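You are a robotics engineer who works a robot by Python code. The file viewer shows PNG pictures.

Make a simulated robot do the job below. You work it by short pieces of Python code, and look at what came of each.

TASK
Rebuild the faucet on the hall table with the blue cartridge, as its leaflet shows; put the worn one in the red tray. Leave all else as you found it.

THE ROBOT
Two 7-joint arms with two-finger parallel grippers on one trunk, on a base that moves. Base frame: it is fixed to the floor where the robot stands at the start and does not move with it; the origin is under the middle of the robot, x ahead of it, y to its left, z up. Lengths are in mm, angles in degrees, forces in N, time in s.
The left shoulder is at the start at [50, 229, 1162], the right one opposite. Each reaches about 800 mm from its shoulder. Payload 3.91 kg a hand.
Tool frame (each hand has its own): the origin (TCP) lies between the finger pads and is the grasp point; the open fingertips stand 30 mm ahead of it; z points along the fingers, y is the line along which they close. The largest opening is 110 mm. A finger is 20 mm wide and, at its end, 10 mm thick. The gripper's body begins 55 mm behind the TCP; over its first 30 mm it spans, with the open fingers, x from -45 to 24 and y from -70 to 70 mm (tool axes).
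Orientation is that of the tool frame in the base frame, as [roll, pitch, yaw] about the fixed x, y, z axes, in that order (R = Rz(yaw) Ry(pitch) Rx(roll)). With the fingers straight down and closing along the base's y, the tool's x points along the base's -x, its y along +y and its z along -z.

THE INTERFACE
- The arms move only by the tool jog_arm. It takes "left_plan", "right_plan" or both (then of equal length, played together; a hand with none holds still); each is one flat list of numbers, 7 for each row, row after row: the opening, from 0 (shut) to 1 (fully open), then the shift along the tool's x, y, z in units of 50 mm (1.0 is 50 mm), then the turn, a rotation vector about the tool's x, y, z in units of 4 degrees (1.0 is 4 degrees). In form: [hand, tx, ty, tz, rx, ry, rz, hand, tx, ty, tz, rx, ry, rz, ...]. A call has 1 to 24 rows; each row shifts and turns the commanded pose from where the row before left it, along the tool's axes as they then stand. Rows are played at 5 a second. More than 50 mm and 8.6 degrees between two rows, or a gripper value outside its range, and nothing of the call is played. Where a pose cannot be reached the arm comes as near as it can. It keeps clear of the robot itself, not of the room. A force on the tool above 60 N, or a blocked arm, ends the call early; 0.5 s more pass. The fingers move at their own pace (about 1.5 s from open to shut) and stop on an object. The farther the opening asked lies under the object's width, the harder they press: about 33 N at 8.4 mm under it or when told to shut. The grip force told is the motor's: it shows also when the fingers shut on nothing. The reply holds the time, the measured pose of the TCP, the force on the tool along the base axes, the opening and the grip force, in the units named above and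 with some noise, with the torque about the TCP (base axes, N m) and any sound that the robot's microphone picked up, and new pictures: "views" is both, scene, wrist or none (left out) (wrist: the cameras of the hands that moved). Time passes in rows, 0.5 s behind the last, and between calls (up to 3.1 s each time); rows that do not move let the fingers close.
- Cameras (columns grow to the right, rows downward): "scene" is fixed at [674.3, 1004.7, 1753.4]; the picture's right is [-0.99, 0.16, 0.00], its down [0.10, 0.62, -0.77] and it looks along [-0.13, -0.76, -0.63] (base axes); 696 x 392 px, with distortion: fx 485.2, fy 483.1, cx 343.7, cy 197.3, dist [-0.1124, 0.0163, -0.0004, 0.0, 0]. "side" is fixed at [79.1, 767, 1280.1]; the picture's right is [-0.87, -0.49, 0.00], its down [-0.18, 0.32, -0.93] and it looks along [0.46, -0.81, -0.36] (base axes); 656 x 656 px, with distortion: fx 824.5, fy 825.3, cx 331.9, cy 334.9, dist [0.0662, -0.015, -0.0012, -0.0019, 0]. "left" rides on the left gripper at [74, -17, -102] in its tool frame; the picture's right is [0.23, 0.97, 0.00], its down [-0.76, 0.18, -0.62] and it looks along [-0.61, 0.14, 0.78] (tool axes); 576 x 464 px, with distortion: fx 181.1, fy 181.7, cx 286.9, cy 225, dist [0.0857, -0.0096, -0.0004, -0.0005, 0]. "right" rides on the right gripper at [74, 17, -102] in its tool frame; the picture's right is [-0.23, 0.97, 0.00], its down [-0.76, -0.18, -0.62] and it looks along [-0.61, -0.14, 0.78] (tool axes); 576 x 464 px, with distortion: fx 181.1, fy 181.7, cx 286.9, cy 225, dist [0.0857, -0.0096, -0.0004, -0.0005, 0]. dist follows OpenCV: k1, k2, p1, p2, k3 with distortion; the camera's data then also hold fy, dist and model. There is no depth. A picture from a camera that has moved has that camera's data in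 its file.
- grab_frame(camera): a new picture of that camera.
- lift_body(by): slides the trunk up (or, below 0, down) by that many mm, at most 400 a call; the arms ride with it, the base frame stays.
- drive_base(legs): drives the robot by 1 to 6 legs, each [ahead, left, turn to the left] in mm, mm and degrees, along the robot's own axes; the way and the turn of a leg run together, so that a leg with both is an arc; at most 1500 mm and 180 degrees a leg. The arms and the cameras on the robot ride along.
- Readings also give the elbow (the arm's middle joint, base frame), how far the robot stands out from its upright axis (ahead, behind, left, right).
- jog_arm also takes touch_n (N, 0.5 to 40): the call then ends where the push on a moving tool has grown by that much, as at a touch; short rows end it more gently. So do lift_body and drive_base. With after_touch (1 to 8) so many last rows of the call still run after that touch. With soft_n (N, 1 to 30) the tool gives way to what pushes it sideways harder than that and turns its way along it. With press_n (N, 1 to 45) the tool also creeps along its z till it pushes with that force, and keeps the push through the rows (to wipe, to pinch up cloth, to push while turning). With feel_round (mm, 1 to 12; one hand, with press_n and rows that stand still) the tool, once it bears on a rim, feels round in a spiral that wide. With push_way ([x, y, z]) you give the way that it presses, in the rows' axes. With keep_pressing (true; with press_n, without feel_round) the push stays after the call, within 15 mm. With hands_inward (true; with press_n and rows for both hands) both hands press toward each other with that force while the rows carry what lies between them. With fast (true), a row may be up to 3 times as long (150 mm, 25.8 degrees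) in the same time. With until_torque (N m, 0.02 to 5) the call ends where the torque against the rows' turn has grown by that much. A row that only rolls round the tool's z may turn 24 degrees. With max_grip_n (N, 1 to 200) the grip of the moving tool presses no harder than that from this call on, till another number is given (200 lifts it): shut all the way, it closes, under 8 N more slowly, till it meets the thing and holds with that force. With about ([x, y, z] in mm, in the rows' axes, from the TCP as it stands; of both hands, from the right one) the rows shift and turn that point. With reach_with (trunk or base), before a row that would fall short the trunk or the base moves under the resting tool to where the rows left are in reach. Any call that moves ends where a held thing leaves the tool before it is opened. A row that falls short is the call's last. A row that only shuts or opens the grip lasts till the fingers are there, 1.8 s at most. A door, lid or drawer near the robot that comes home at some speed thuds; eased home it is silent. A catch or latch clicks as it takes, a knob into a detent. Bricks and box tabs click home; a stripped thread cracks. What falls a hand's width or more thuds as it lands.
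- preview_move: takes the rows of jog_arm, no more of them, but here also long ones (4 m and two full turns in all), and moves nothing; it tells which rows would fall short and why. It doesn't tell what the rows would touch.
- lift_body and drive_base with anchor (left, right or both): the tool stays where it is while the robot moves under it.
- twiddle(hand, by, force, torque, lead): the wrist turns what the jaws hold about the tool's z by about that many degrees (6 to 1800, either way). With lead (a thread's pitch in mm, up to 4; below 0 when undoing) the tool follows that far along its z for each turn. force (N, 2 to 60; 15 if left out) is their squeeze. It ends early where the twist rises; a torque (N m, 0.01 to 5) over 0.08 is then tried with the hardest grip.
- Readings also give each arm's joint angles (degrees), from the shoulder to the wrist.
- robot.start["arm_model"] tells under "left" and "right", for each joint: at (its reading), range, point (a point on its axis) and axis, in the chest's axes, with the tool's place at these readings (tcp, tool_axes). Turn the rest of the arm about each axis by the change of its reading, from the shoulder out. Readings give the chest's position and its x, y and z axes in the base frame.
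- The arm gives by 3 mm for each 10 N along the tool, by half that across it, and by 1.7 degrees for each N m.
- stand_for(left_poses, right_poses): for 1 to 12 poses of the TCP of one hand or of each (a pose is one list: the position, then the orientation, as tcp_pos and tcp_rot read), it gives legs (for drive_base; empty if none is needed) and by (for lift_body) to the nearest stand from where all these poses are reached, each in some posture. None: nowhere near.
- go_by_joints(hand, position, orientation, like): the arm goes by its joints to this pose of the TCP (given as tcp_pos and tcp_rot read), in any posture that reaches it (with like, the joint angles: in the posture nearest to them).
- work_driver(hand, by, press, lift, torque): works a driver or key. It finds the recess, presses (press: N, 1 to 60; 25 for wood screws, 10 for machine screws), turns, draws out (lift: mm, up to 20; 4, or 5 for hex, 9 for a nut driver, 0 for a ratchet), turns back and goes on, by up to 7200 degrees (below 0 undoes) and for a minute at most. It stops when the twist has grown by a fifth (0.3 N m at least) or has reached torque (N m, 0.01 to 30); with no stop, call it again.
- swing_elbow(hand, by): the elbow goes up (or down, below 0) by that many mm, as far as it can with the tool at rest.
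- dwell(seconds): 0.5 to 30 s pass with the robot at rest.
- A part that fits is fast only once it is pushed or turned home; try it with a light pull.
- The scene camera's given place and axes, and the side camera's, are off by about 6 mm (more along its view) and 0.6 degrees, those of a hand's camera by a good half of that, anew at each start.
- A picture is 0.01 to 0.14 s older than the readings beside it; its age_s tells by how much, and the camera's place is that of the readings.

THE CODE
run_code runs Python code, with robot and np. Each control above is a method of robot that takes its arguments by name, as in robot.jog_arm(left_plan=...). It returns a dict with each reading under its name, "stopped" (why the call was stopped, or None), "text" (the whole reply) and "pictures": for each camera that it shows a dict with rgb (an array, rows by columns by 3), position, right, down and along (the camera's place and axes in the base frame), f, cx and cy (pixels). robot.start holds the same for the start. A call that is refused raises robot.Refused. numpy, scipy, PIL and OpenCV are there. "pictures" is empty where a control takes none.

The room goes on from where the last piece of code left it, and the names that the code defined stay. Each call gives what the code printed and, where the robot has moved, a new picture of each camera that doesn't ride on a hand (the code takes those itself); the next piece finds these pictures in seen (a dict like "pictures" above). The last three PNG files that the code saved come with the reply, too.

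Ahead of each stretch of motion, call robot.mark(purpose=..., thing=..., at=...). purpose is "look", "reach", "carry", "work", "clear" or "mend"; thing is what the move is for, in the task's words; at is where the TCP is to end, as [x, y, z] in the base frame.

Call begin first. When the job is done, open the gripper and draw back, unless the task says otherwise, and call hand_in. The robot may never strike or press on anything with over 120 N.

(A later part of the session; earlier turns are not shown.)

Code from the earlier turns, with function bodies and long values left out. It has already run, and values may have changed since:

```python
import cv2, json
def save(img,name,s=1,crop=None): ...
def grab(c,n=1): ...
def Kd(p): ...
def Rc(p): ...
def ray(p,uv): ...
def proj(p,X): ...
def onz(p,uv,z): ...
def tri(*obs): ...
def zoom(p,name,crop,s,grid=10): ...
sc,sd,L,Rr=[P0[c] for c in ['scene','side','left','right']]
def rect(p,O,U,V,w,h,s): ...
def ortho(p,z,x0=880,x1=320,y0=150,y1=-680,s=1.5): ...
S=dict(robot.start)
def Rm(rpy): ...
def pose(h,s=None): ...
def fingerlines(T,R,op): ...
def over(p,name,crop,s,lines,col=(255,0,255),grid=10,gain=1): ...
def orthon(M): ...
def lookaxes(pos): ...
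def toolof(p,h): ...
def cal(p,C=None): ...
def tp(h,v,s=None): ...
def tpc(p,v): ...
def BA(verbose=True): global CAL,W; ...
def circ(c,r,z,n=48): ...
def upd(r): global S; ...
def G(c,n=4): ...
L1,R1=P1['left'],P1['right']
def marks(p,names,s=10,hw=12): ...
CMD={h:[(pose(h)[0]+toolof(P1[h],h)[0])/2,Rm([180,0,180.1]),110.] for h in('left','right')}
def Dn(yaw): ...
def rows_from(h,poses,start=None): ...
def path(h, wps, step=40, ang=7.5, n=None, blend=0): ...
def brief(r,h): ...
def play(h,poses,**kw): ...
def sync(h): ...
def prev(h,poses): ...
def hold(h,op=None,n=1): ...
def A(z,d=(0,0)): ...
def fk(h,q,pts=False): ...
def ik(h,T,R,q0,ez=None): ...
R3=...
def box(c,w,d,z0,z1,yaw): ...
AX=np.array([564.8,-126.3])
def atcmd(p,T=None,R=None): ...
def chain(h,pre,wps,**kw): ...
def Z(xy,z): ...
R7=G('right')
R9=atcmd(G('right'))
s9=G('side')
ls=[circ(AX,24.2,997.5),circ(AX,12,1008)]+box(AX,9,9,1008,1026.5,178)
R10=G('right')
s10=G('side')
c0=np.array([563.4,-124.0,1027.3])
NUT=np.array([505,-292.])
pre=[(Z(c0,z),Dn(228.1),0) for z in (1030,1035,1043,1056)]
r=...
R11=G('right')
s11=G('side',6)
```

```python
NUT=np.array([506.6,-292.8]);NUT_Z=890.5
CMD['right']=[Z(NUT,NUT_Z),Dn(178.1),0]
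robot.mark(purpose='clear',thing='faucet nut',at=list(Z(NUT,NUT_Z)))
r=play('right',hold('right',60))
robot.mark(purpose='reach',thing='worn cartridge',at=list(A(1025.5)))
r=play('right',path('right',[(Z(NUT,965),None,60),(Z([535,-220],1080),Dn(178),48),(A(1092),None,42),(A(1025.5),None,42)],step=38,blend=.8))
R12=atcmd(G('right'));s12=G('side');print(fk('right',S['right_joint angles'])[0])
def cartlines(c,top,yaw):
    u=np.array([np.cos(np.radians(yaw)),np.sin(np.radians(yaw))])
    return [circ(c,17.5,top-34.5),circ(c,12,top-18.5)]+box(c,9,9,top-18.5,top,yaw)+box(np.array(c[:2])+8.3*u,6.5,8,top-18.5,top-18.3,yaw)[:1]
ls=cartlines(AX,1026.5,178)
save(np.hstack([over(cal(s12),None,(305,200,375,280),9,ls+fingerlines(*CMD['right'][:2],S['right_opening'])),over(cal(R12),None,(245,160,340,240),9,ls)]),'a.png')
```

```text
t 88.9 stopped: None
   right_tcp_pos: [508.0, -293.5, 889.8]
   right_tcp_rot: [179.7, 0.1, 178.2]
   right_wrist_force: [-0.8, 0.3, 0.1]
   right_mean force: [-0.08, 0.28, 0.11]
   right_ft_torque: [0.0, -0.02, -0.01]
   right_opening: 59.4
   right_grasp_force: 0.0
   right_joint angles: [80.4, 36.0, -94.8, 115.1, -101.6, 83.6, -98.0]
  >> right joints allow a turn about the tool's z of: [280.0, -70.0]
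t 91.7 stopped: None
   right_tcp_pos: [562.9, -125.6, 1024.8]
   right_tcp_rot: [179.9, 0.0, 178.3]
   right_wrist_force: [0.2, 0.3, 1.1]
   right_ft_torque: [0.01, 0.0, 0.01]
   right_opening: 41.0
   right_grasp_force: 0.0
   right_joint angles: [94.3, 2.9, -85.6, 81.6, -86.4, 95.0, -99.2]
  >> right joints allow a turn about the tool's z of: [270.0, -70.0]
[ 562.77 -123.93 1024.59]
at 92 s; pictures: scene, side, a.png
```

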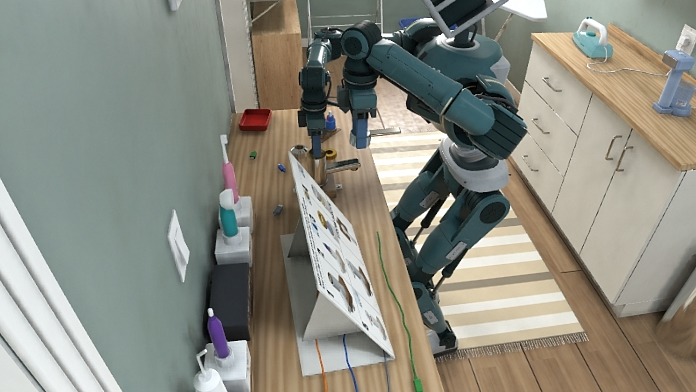

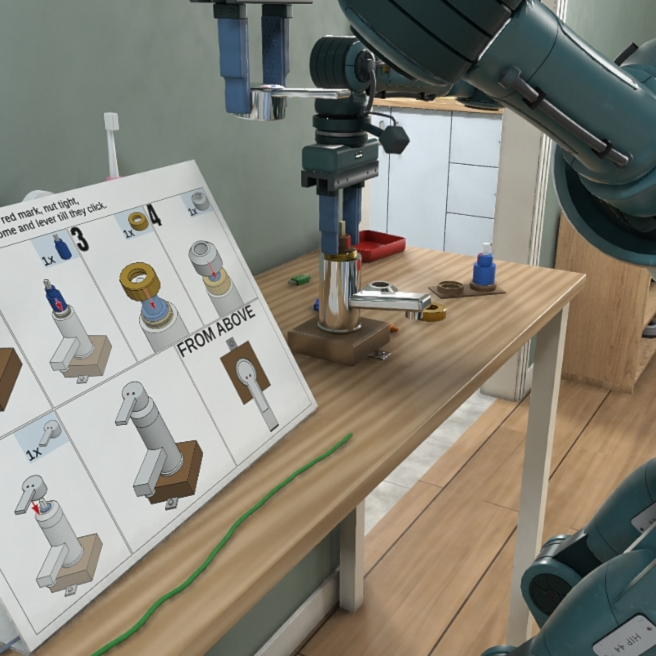

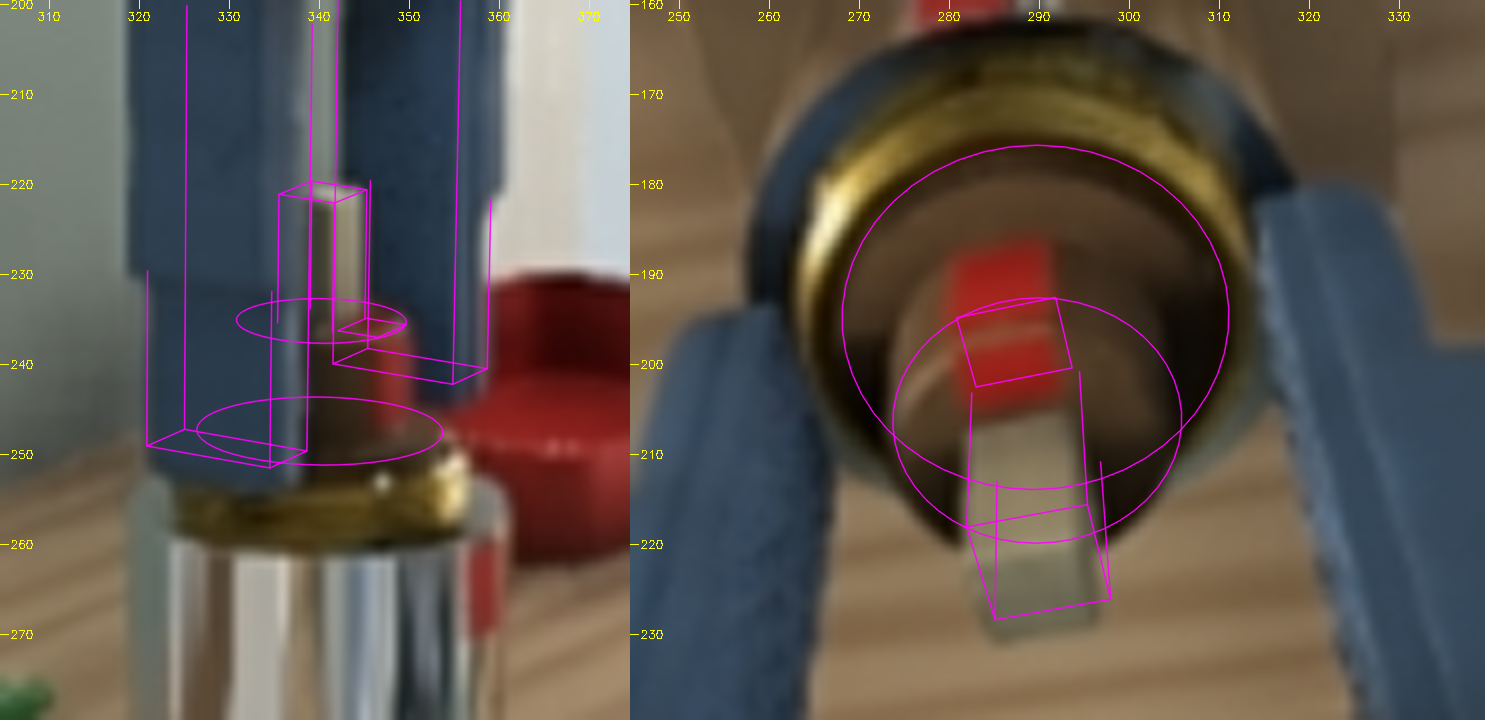

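```python
CMD['right'][0]=CMD['right'][0]+np.array([-1.5,.9,-1.3]);CMD['right'][1]=Dn(178.15)
robot.mark(purpose='work',thing='worn cartridge',at=list(A(1040)))
r=play('right',[(A(1026.3),Dn(178),33)]+[(A(1026.3),Dn(178),0)]*3)
R13=atcmd(G('right'));s13=G('side');CART_MEAS=(pose('right')[0],fk('right',S['right_joint angles'])[0],list(S['right_joint angles']));print(CART_MEAS)
if 20<S['right_opening']<26 and np.linalg.norm(S['right_wrist_force'])<12:
    r=play('right',[(A(1026.3+d),Dn(178),0) for d in (1.5,3,5,7.5,10.5,14)])
R14=atcmd(G('right'));s14=G('side')
save(np.hstack([zoom(s14,None,(305,190,375,280),7),over(cal(R13),None,(250,155,330,245),7,ls),zoom(R14,None,(250,155,330,245),7)]),'a.png')
```

```text
t 92.8 stopped: None
   right_tcp_pos: [565.1, -125.6, 1027.2]
   right_tcp_rot: [179.7, -0.1, 177.7]
   right_wrist_force: [-0.5, 2.7, 0.8]
   right_mean force: [-0.83, 2.26, 0.28]
   right_ft_torque: [0.07, 0.04, 0.01]
   right_opening: 22.8
   right_grasp_force: 32.6
   right_joint angles: [94.5, 3.3, -85.3, 81.5, -86.1, 95.2, -99.1]
  >> right joints allow a turn about the tool's z of: [270.0, -70.0]
(array([ 565.1, -125.6, 1027.2]), array([ 564.58, -126.26, 1027.76]), [94.5, 3.3, -85.3, 81.5, -86.1, 95.2, -99.1])
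t 94.5 stopped: None
   right_tcp_pos: [564.8, -125.5, 1040.4]
   right_tcp_rot: [179.6, -0.2, 177.9]
   right_wrist_force: [-1.9, 2.6, -1.1]
   right_ft_torque: [0.15, 0.1, 0.02]
   right_opening: 22.8
   right_grasp_force: 32.7
   right_joint angles: [95.6, 3.2, -84.4, 80.9, -85.1, 96.3, -99.4]
  >> right joints allow a turn about the tool's z of: [270.0, -70.0]
at 94 s; pictures: scene, side, a.png
```

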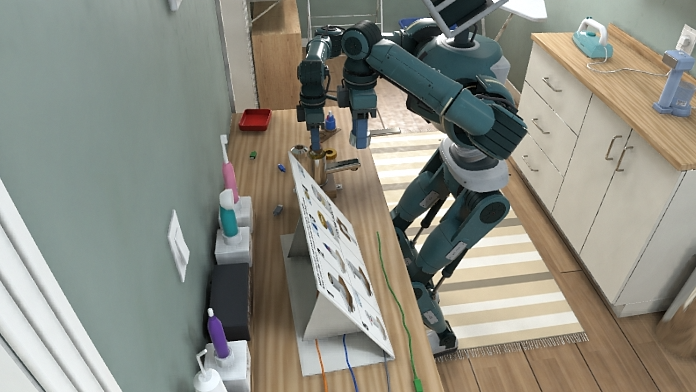

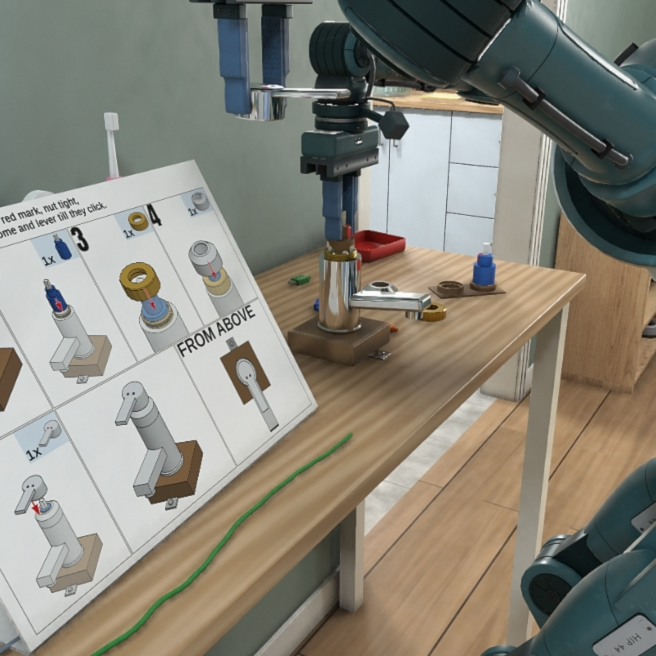

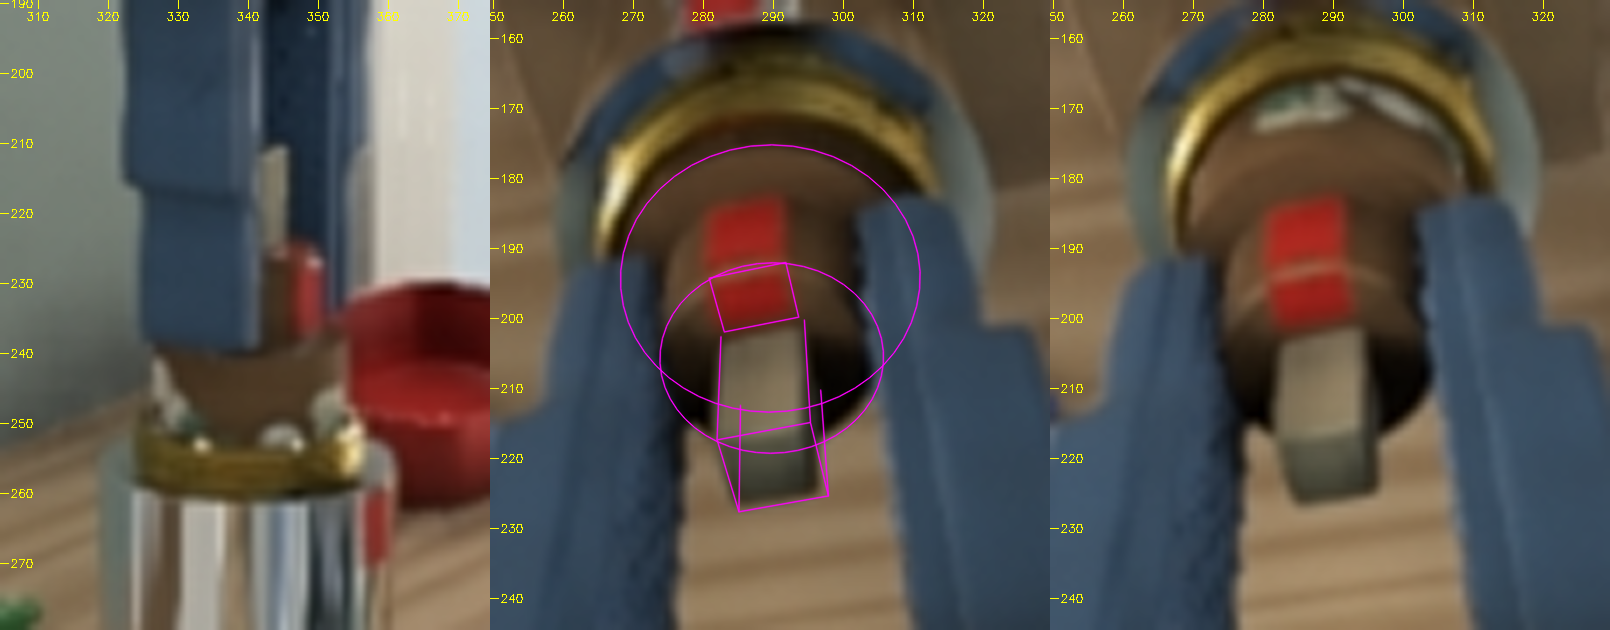

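```python
CMD['right'][0]=CMD['right'][0]+np.array([.3,-.4,0])
robot.mark(purpose='carry',thing='worn cartridge',at=list(A(1095)))
r=play('right',[(A(z),Dn(178),0) for z in (1044,1050,1057,1065,1075,1086,1095)])
R15=atcmd(G('right'));s15=G('side',6);L15=G('left');print(fk('right',S['right_joint angles'])[0])
dz=1095-1026.3
ls=[circ(AX,17.5,992+dz),circ(AX,17.5,992+dz-36),circ(AX,20.5,989.5)]
save(np.hstack([over(cal(s15),None,(310,175,370,270),8,ls),zoom(s15,None,(310,175,370,270),8)]),'a.png')
save(np.hstack([ortho(cal(p),885,810,660,-450,-630,2.8) for p in (L1,R3,sc)]),'b.png')
```

```text
t 96.3 stopped: None
   right_tcp_pos: [564.0, -128.0, 1096.4]
   right_tcp_rot: [179.9, 0.1, 177.7]
   right_wrist_force: [0.2, 0.0, -0.2]
   right_ft_torque: [0.03, -0.02, 0.0]
   right_opening: 22.8
   right_grasp_force: 32.5
   right_joint angles: [101.0, 2.1, -80.6, 77.7, -81.1, 101.6, -100.2]
  >> right joints allow a turn about the tool's z of: [280.0, -70.0]
[ 563.88 -127.5  1098.08]
at 96 s; pictures: scene, side, a.png, b.png
```

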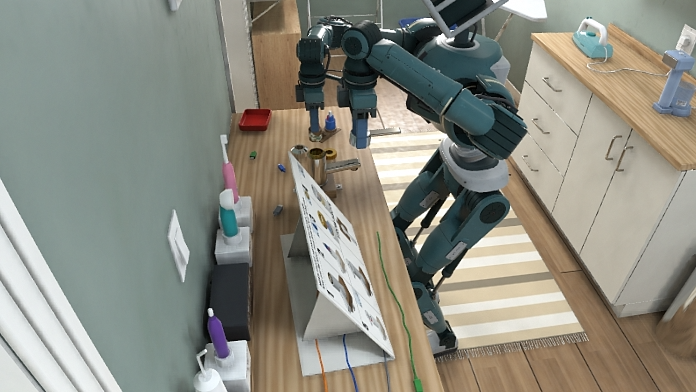

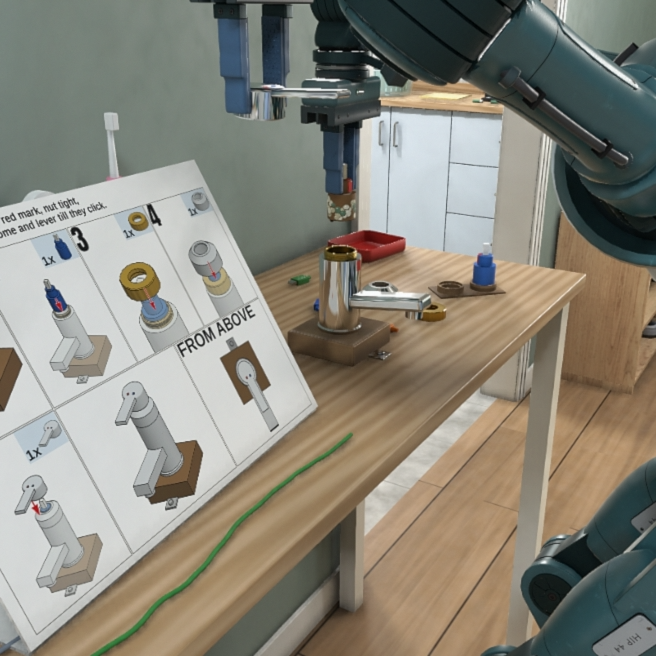

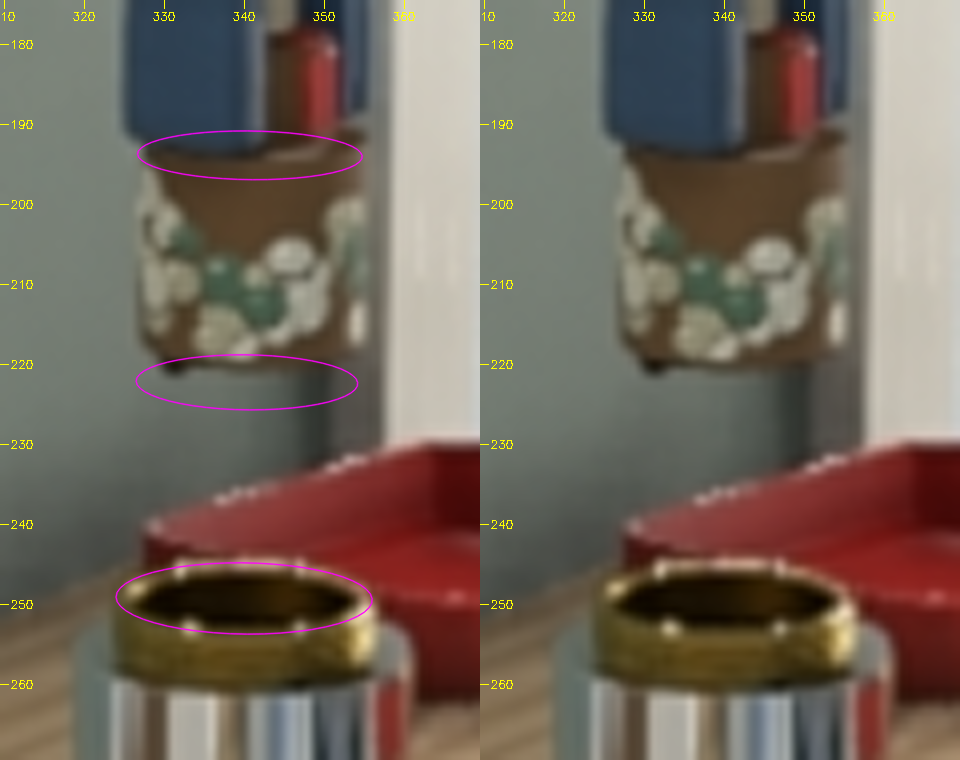

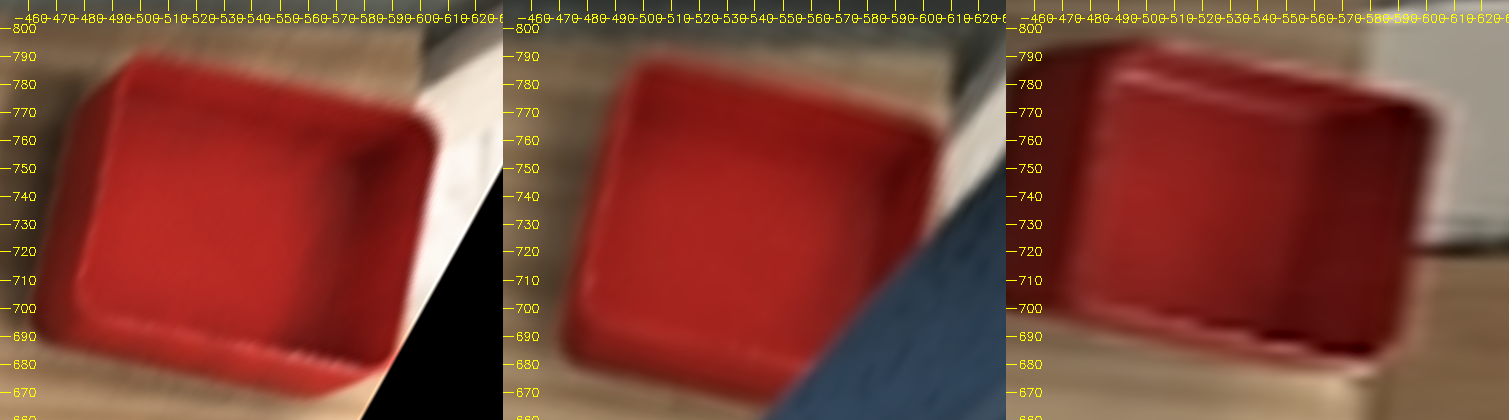

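```python
TRAY=np.array([735,-540.])
robot.mark(purpose='carry',thing='worn cartridge',at=list(Z(TRAY,927)))
pp=path('right',[(Z([600,-215],1097),None,0),(Z([728,-522],1015),Dn(158),0),(Z(TRAY,985),None,0),(Z(TRAY,936),None,0)],step=38,blend=.8)
prev('right',pp)
r=play('right',pp)
if not r['stopped']:
    r=play('right',[(Z(TRAY,z),Dn(158),0) for z in np.arange(934,919,-1.5)],touch_n=2.5)
R16=G('right');s16=G('side')
save(R16,'a.png',2)
```

```text
every row is in reach
t 99.7 stopped: None
   right_tcp_pos: [735.5, -540.8, 935.9]
   right_tcp_rot: [179.8, 0.1, 157.8]
   right_wrist_force: [0.2, 0.0, -1.1]
   right_ft_torque: [0.0, -0.02, 0.02]
   right_opening: 22.8
   right_grasp_force: 33.8
   right_joint angles: [84.8, 36.5, -86.4, 49.1, -93.3, 87.5, -145.2]
  >> right joints allow a turn about the tool's z of: [310.0, -20.0]
t 101.1 stopped: stopped in row 5 (right hand): the force on the tool changed by as much as was asked; the commanded pose now lies on the row's line, as far along as the tool got
   right_tcp_pos: [736.8, -539.6, 932.6]
   right_tcp_rot: [179.8, 0.0, 157.8]
   right_wrist_force: [0.3, -0.3, 0.4]
   right_ft_torque: [0.01, 0.02, -0.03]
   right_opening: 22.8
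   right_grasp_force: 33.1
   right_joint angles: [84.5, 36.4, -86.5, 48.9, -93.4, 87.1, -145.3]
  >> right joints allow a turn about the tool's z of: [310.0, -20.0]
  >> stopped in row 5 (right hand): the force on the tool changed by as much as was asked; the commanded pose now lies on the row's line, as far along as the tool got
at 101 s; pictures: scene, side, a.png
```

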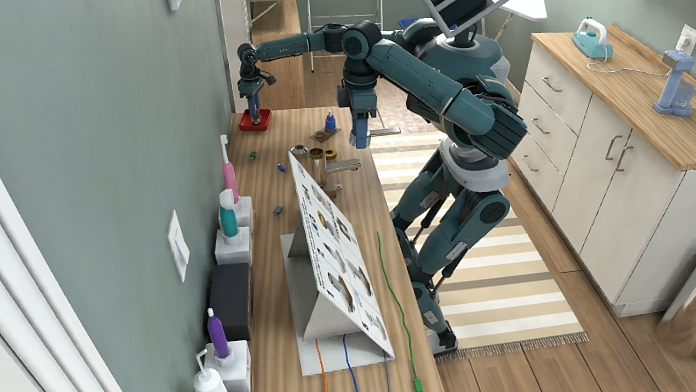

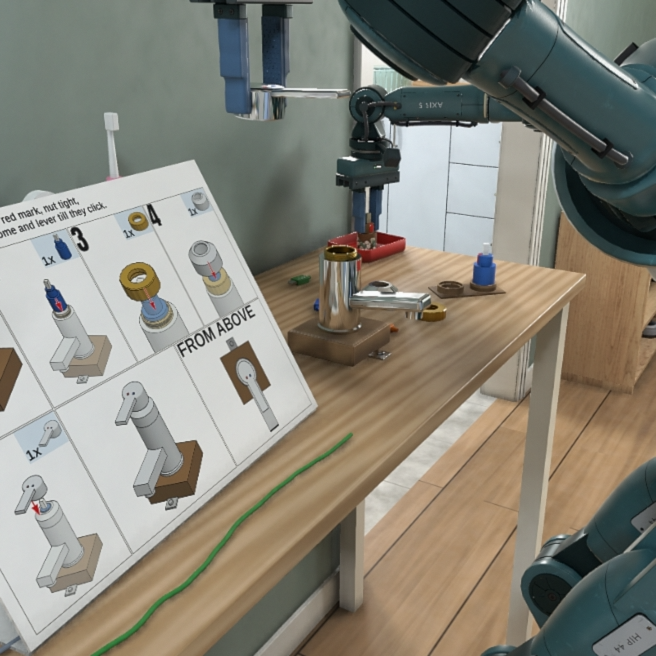

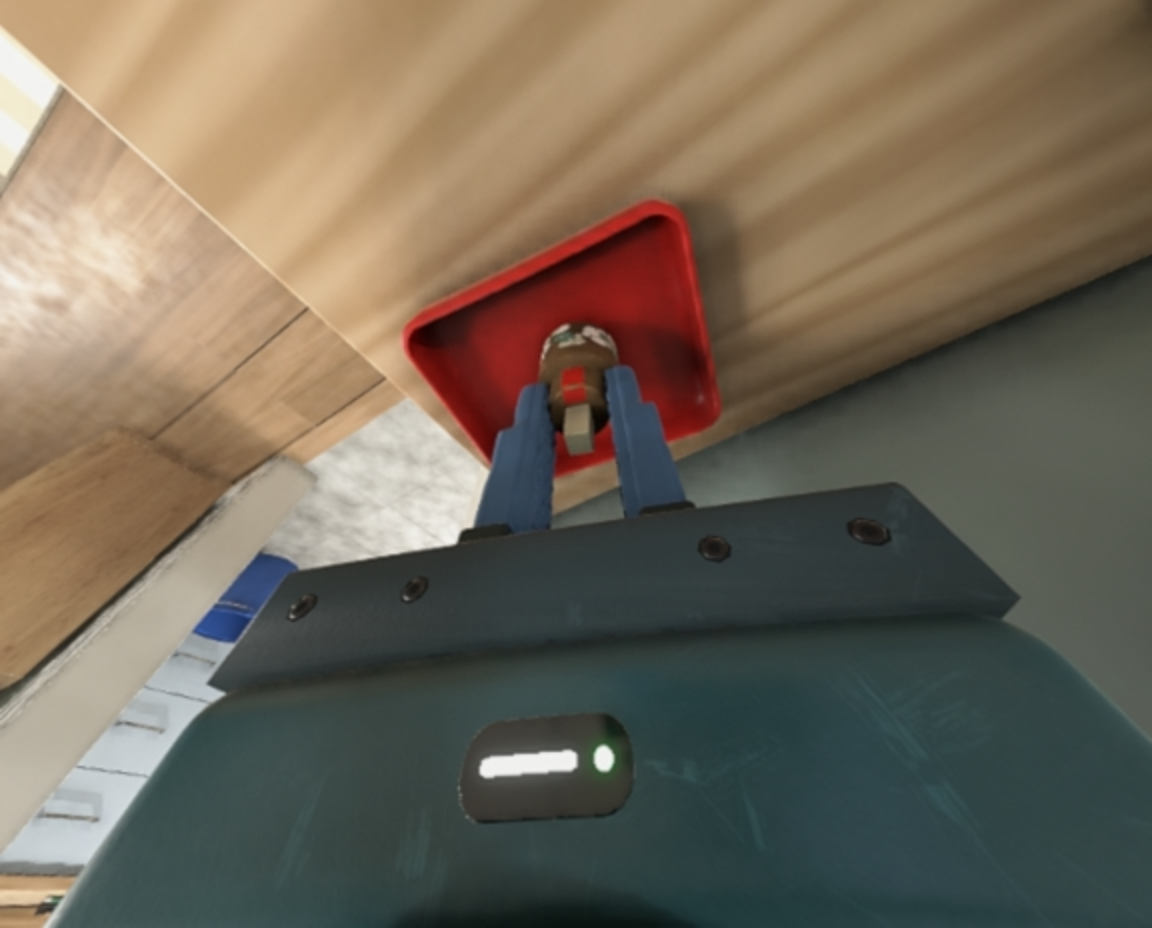

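```python
def cartlines(c,top,yaw):
    u=np.array([np.cos(np.radians(yaw)),np.sin(np.radians(yaw))]);c=np.array(c[:2])
    return [circ(c,17.5,top-34.5),circ(c,11.5,top-18.5)]+box(c,9,9,top-18.5,top,yaw)+box(c+8*u,7,8,top-18.5,top-18.3,yaw)[:1]+box(c+11.5*u,.1,8,top-34,top-18.3,yaw)[1:3]
BL=np.array([478.3,-449.4])
def around(p,X,hw,s,ls):
    u,v=np.round(proj(cal(p),X)[0]).astype(int);u=max(u,hw);v=max(v,hw)
    return over(cal(p),None,(u-hw,v-hw,u+hw,v+hw),s,ls)
ls=cartlines(BL,932.4,44)
X=Z(BL,912)
save(np.vstack([np.hstack([around(R1,X,18,10,l),around(R3,X,18,10,l),around(R11,X,45,4,l),around(sd,X,18,10,l)]) for l in (ls,[])]),'a.png')
save(R7,'b.png',2)
```

```text
at 101 s; pictures: a.png, b.png
```

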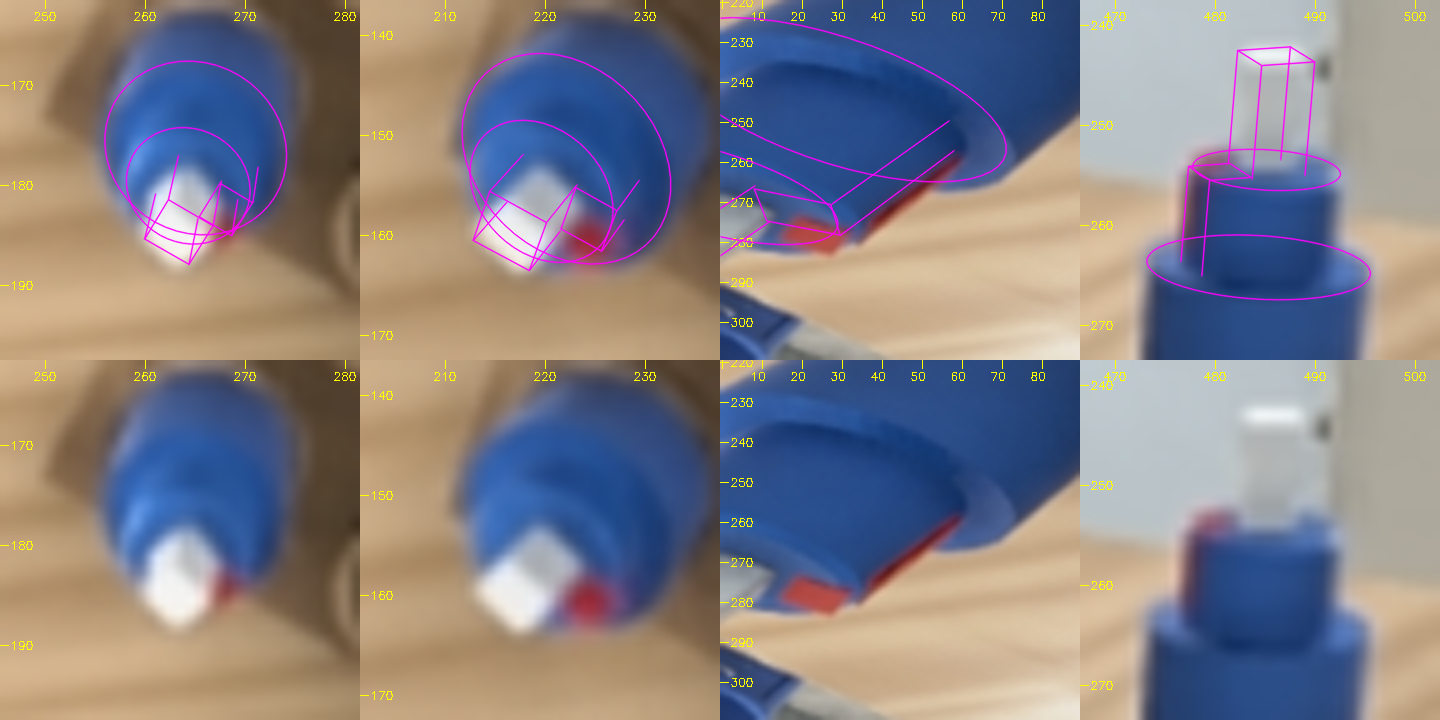

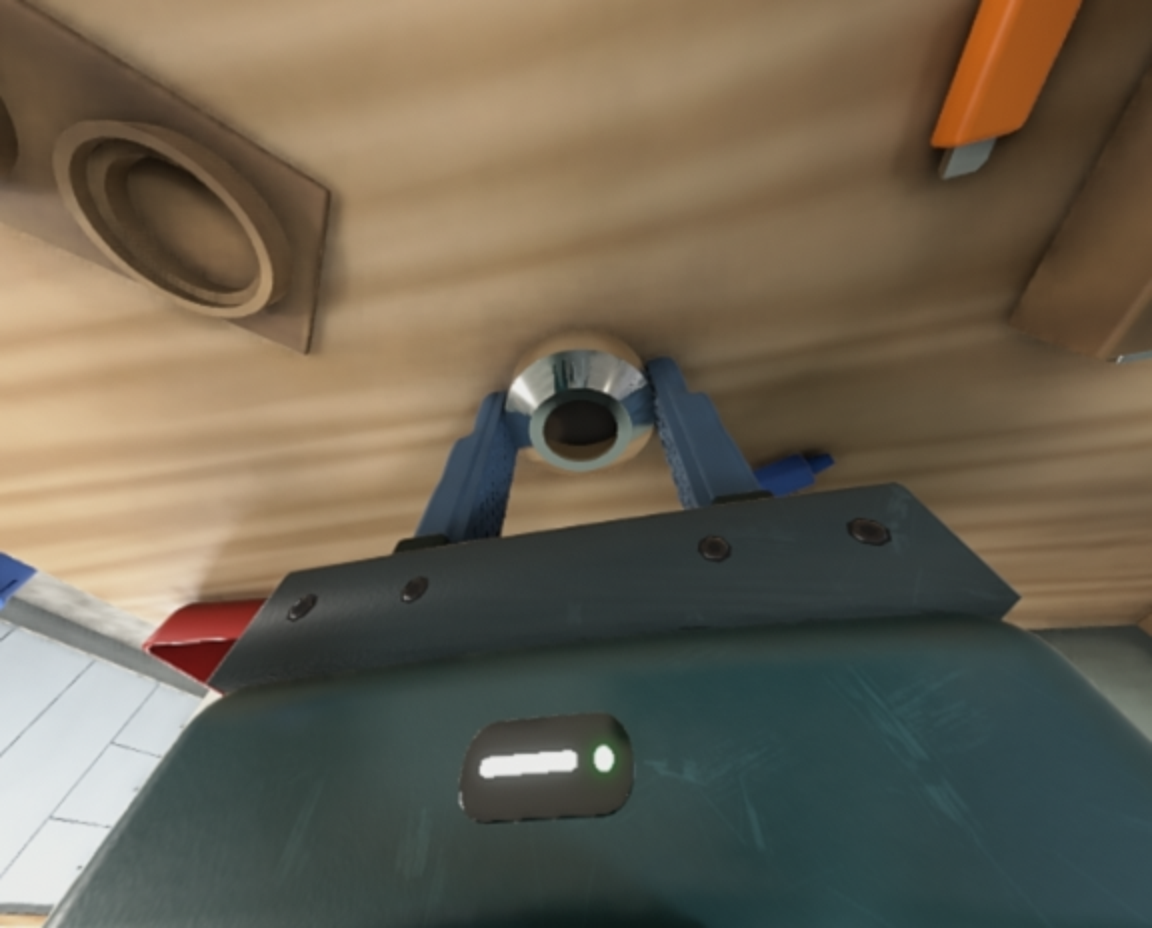

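```python
CMD['right']=[Z(TRAY+[.3,-.2],932.0),Dn(157.9),0]
robot.mark(purpose='clear',thing='worn cartridge',at=list(Z(TRAY,932)))
r=play('right',hold('right',44))
BL=np.array([478.8,-449.2])
robot.mark(purpose='reach',thing='blue cartridge',at=list(Z(BL,933)))
pp=path('right',[(Z(TRAY,1000),Dn(156),44),(Z(BL,1005),Dn(38),44),(Z(BL,940),Dn(33),44)],step=36,ang=8.0,blend=1.0)
prev('right',pp)
r=play('right',pp)
R17=atcmd(G('right'));s17=G('side');print(fk('right',S['right_joint angles'])[0])
ls=cartlines(BL,932.4,33)
save(np.hstack([over(cal(s17),None,(455,215,520,295),8,ls+fingerlines(*CMD['right'][:2],S['right_opening'])),over(cal(R17),None,(255,155,325,235),8,ls),zoom(R17,None,(255,155,325,235),8)]),'a.png')
```

```text
t 101.9 stopped: None
   right_tcp_pos: [736.8, -539.6, 932.5]
   right_tcp_rot: [179.8, 0.0, 157.8]
   right_wrist_force: [-0.1, 0.1, -0.5]
   right_mean force: [0.09, 0.25, 0.01]
   right_ft_torque: [0.0, 0.01, 0.0]
   right_opening: 43.3
   right_grasp_force: 0.1
   right_joint angles: [84.5, 36.4, -86.5, 49.0, -93.4, 87.1, -145.2]
  >> right joints allow a turn about the tool's z of: [310.0, -20.0]
every row is in reach
t 106.3 stopped: None
   right_tcp_pos: [479.0, -449.3, 939.0]
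   right_tcp_rot: [-180.0, -0.2, 33.2]
   right_wrist_force: [-0.1, 0.0, -0.2]
   right_ft_torque: [0.02, -0.01, 0.0]
   right_opening: 43.3
   right_grasp_force: 0.2
   right_joint angles: [80.6, 68.0, -86.5, 127.7, -96.0, 87.8, 26.6]
  >> right joints allow a turn about the tool's z of: [140.0, -190.0]
[ 478.48 -448.73  938.18]
at 106 s; pictures: scene, side, a.png
```

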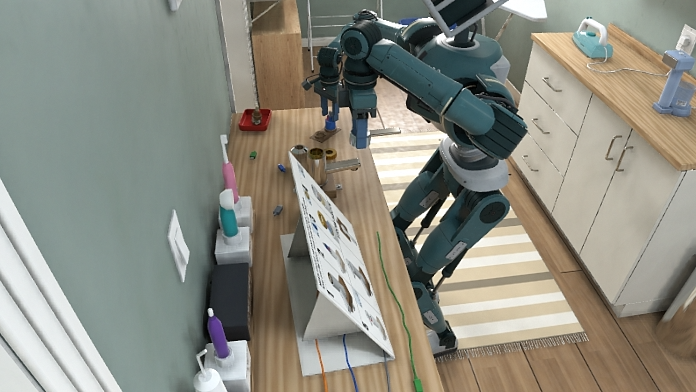

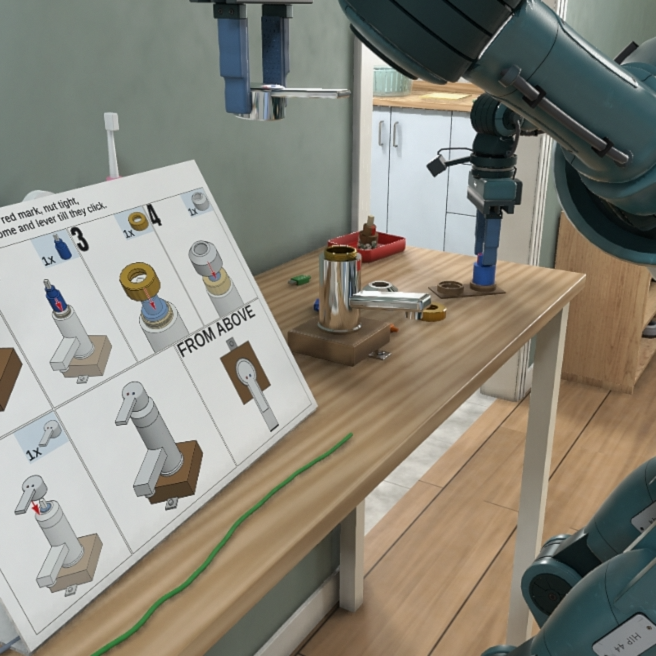

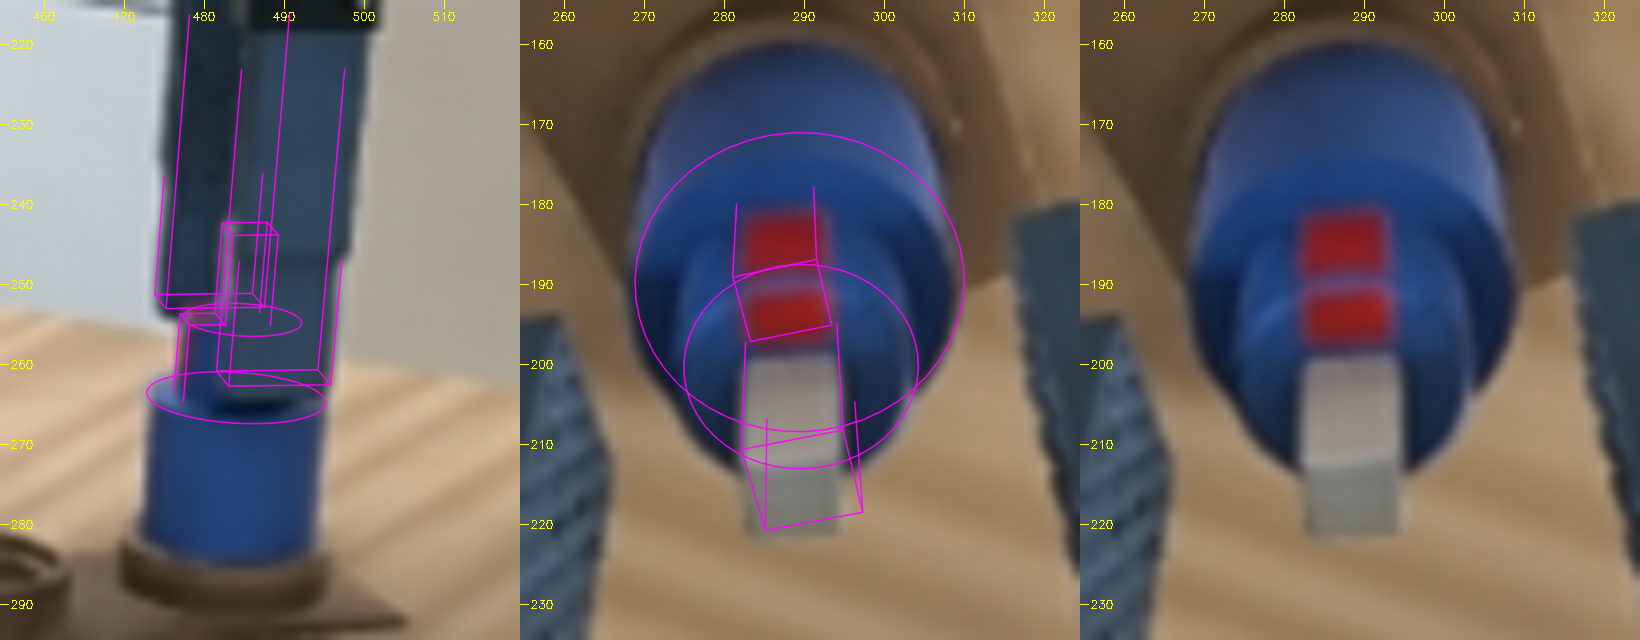

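```python
def intool(p): return cal(atcmd(p,np.zeros(3),Dn(180)))   # as if TCP at origin, yaw 180
def redc(p,x0,y0,x1,y1):
    a=p['rgb'][y0:y1,x0:x1].astype(float);v=a[...,0]-np.maximum(a[...,1],a[...,2]);w=np.clip(v-.45*v.max(),0,.3*v.max())
    g=np.mgrid[y0:y1,x0:x1];return np.array([(w*g[1]).sum(),(w*g[0]).sum()])/w.sum()
def tortho(p,z,hw=20,s=11,ls=[]):
    im=ortho(intool(p),z,hw,-hw,hw,-hw,s)
    for l in ls: cv2.polylines(im,[(np.c_[(hw-l[:,1])*s,(hw-l[:,0])*s]*16).astype(np.int32)],False,(255,0,255),1,cv2.LINE_AA,4)
    cv2.drawMarker(im,(hw*s,hw*s),(0,255,0),0,12,1);return im
def sqyaw(p,z,c,rad):
    s=10;im=rect(intool(p),np.array([c[0]+12,c[1]+12,z]),np.array([0,-1.,0]),np.array([-1.,0,0]),24,24,s).astype(np.float32)
    im=cv2.GaussianBlur(im,(0,0),4);acc=0;g=np.mgrid[:240,:240];m=np.hypot(g[0]-120,g[1]-120)<rad*s
    for k in range(3):
        gx=cv2.Sobel(im[...,k],cv2.CV_32F,1,0);gy=cv2.Sobel(im[...,k],cv2.CV_32F,0,1);zc=gx-1j*gy
        acc+=(m*zc**4/(np.abs(zc)**2+1e-6)).sum()
    return np.degrees(np.angle(acc))/4
R17=atcmd(G('right',8))
save(np.vstack([np.hstack([tortho(R13,-1+d),tortho(R12,2+d),tortho(R17,-6+d)]) for d in (0,-18.5)]),'a.png')
for p,z in((R13,-1),(R12,2),(R14,-1),(R17,-6)): print(sqyaw(p,z-18.5,(-7.5,0),6),sqyaw(p,z,(0,0),7))
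```

```text
0.20260142 -6.5913124
-1.7652993 -3.2390969
-0.3261192 -5.1372313
-9.093515 -11.225897
at 106 s; pictures: a.png
```

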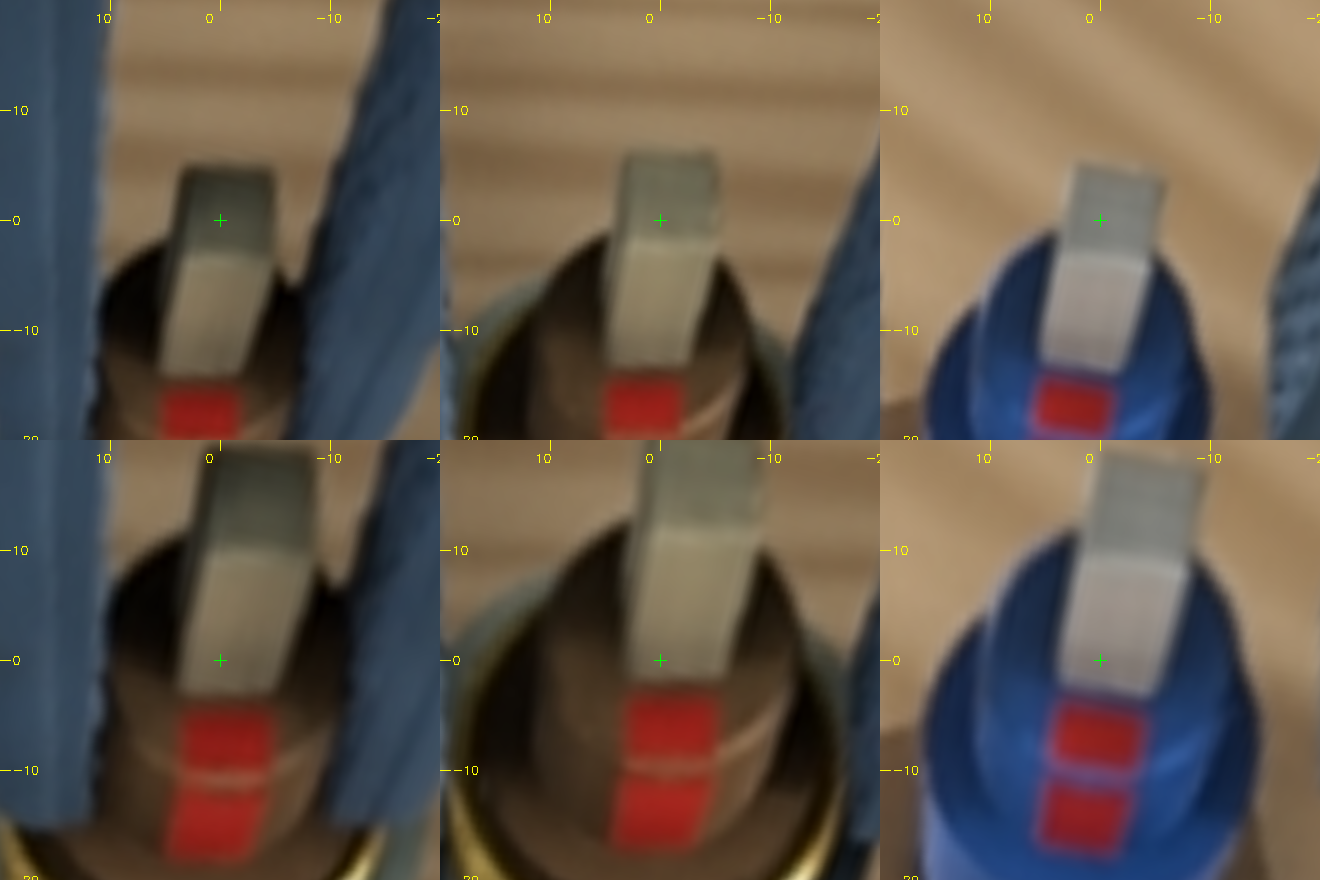

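```python
BG=BL+[-.2,.3]
robot.mark(purpose='reach',thing='blue cartridge',at=list(Z(BG,934.5)))
r=play('right',[(Z(BG,937),Dn(28.5),38),(Z(BG,934.5),Dn(24.3),32)]+[(Z(BG,934.5),Dn(24.3),0)]*3)
R18=atcmd(G('right',8));s18=G('side');print(fk('right',S['right_joint angles'])[0])
save(np.vstack([np.hstack([tortho(R13,-1+d,25,10),tortho(R18,-1+d,25,10)]) for d in (0,-18.5)]),'a.png')
print(sqyaw(R18,-19.5,(-7.5,0),6))
```

```text
t 108.0 stopped: None
   right_tcp_pos: [478.9, -447.5, 934.9]
   right_tcp_rot: [-180.0, -0.2, 24.3]
   right_wrist_force: [0.4, 0.3, 0.4]
   right_mean force: [0.0, 0.11, -0.04]
   right_ft_torque: [-0.03, -0.01, 0.02]
   right_opening: 22.4
   right_grasp_force: 33.0
   right_joint angles: [79.7, 67.6, -86.5, 127.6, -96.9, 87.5, 35.8]
  >> right joints allow a turn about the tool's z of: [130.0, -200.0]
[ 478.64 -447.35  933.35]
-1.854417
at 108 s; pictures: scene, side, a.png
```

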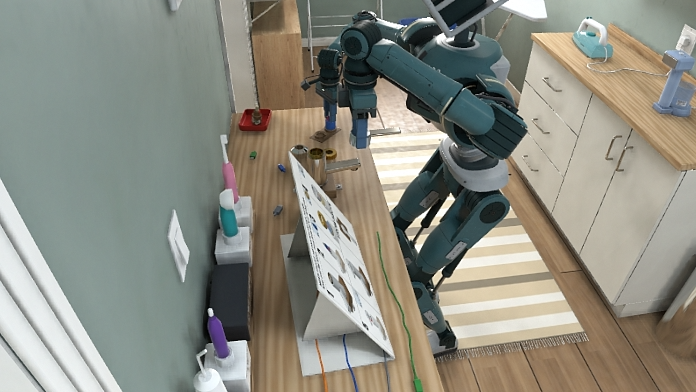

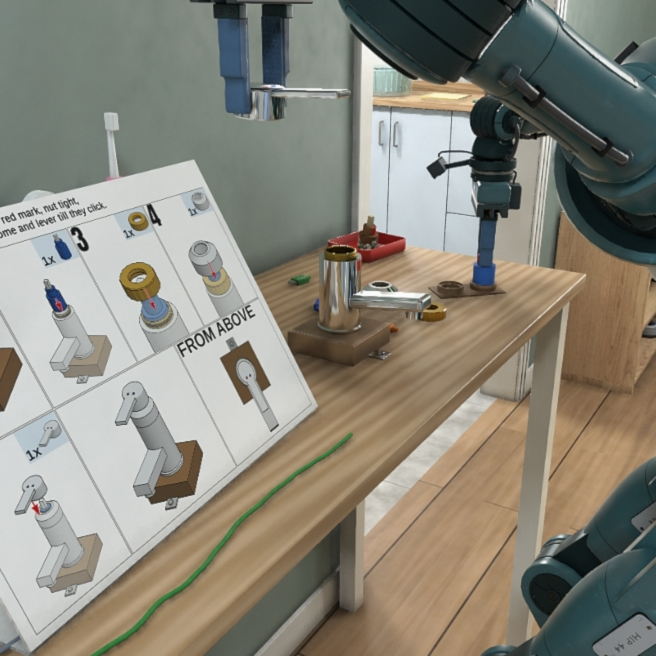

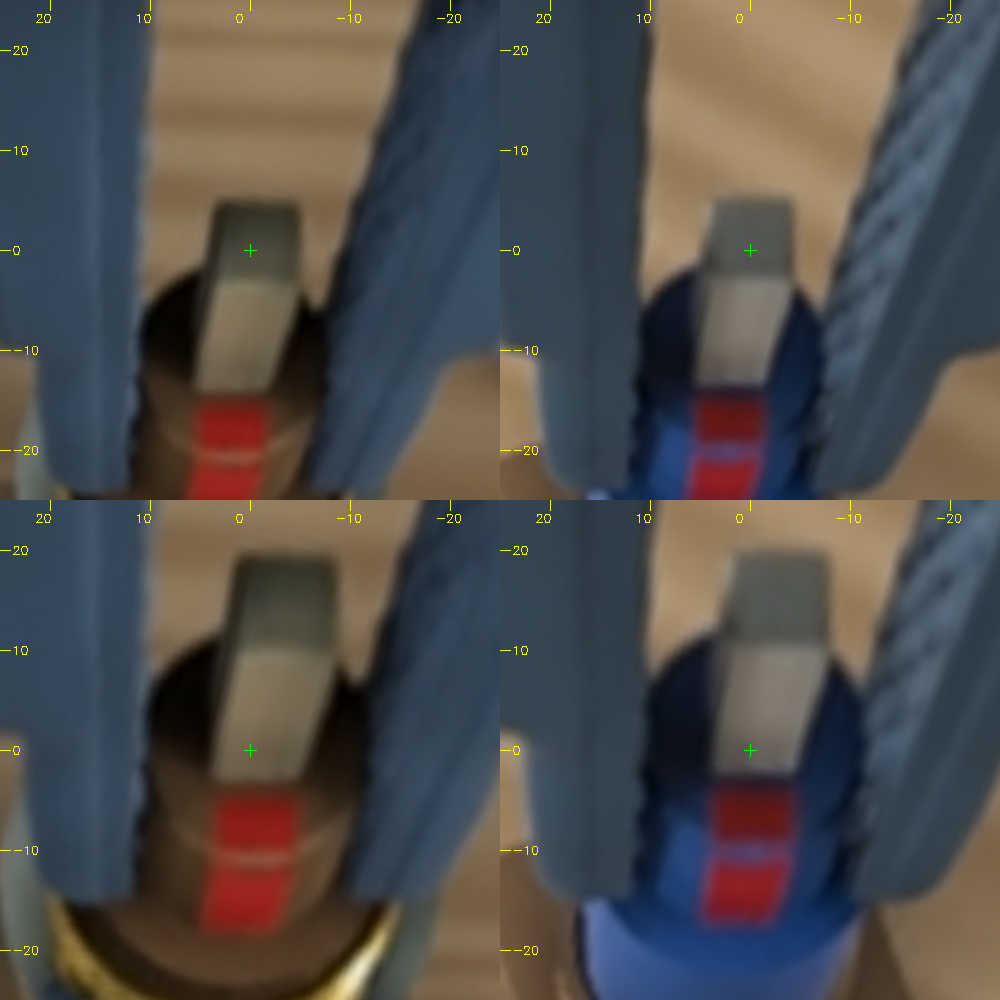

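```python
robot.mark(purpose='carry',thing='blue cartridge',at=list(A(1026.3)))
pre=[(Z(BG,939),Dn(24.3),0),(Z(BG,951),Dn(25),0)]
pp=chain('right',pre,[(Z([484,-432],1020),Dn(50),0),(Z([556,-160],1095),Dn(160),0),(A(1090),Dn(173),0),(A(1072),Dn(178.7),0)],step=30,ang=8.2,blend=1.2,n=21)+[(A(1067),Dn(178.7),0)]
rw=np.array(rows_from('right',pp)).reshape(-1,7);print(np.linalg.norm(rw[:,1:4],axis=1)*50,np.linalg.norm(rw[:,4:],axis=1)*4)
r=play('right',pp)
R19=atcmd(G('right',6));s19=G('side',6);L19=G('left');c19=G('scene');print(fk('right',S['right_joint angles'])[0])
dz=1067-1026.3
ls=[circ(AX,17.5,992+dz),circ(AX,17.5,992+dz-31),circ(AX,20.5,989.5),circ(AX,27,981)]
save(np.hstack([over(cal(s19),None,(310,195,370,270),9,ls),over(cal(R19),None,(255,125,325,200),9,ls[2:])]),'a.png')
save(np.hstack([over(cal(p),None,(255,115,325,200),7,ls[2:]) for p in (R13,R14,R15)]),'b.png')
```

```text
[ 4.5  12.   10.95 21.9  20.98 18.49 18.6  20.31 20.34 20.34 20.34 20.34
 20.34 20.34 20.34 20.34 20.34 20.34 20.32 20.13 18.69 17.75 11.22  5.  ] [0.   0.7  3.84 7.68 7.69 7.68 7.69 7.68 7.69 7.68 7.69 7.68 7.69 7.68
 7.69 7.68 7.68 7.69 7.68 7.69 7.68 7.68 3.84 0.  ]
t 113.3 stopped: None
   right_tcp_pos: [564.9, -126.9, 1068.6]
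   right_tcp_rot: [179.6, 0.2, 178.7]
   right_wrist_force: [-1.0, 0.2, -0.4]
   right_ft_torque: [0.0, -0.01, 0.0]
   right_opening: 22.4
   right_grasp_force: 32.8
   right_joint angles: [97.8, 2.6, -81.9, 79.7, -83.9, 99.3, -100.4]
  >> right joints allow a turn about the tool's z of: [310.0, -70.0]
[ 564.62 -126.37 1068.77]
at 113 s; pictures: scene, side, a.png, b.png
```

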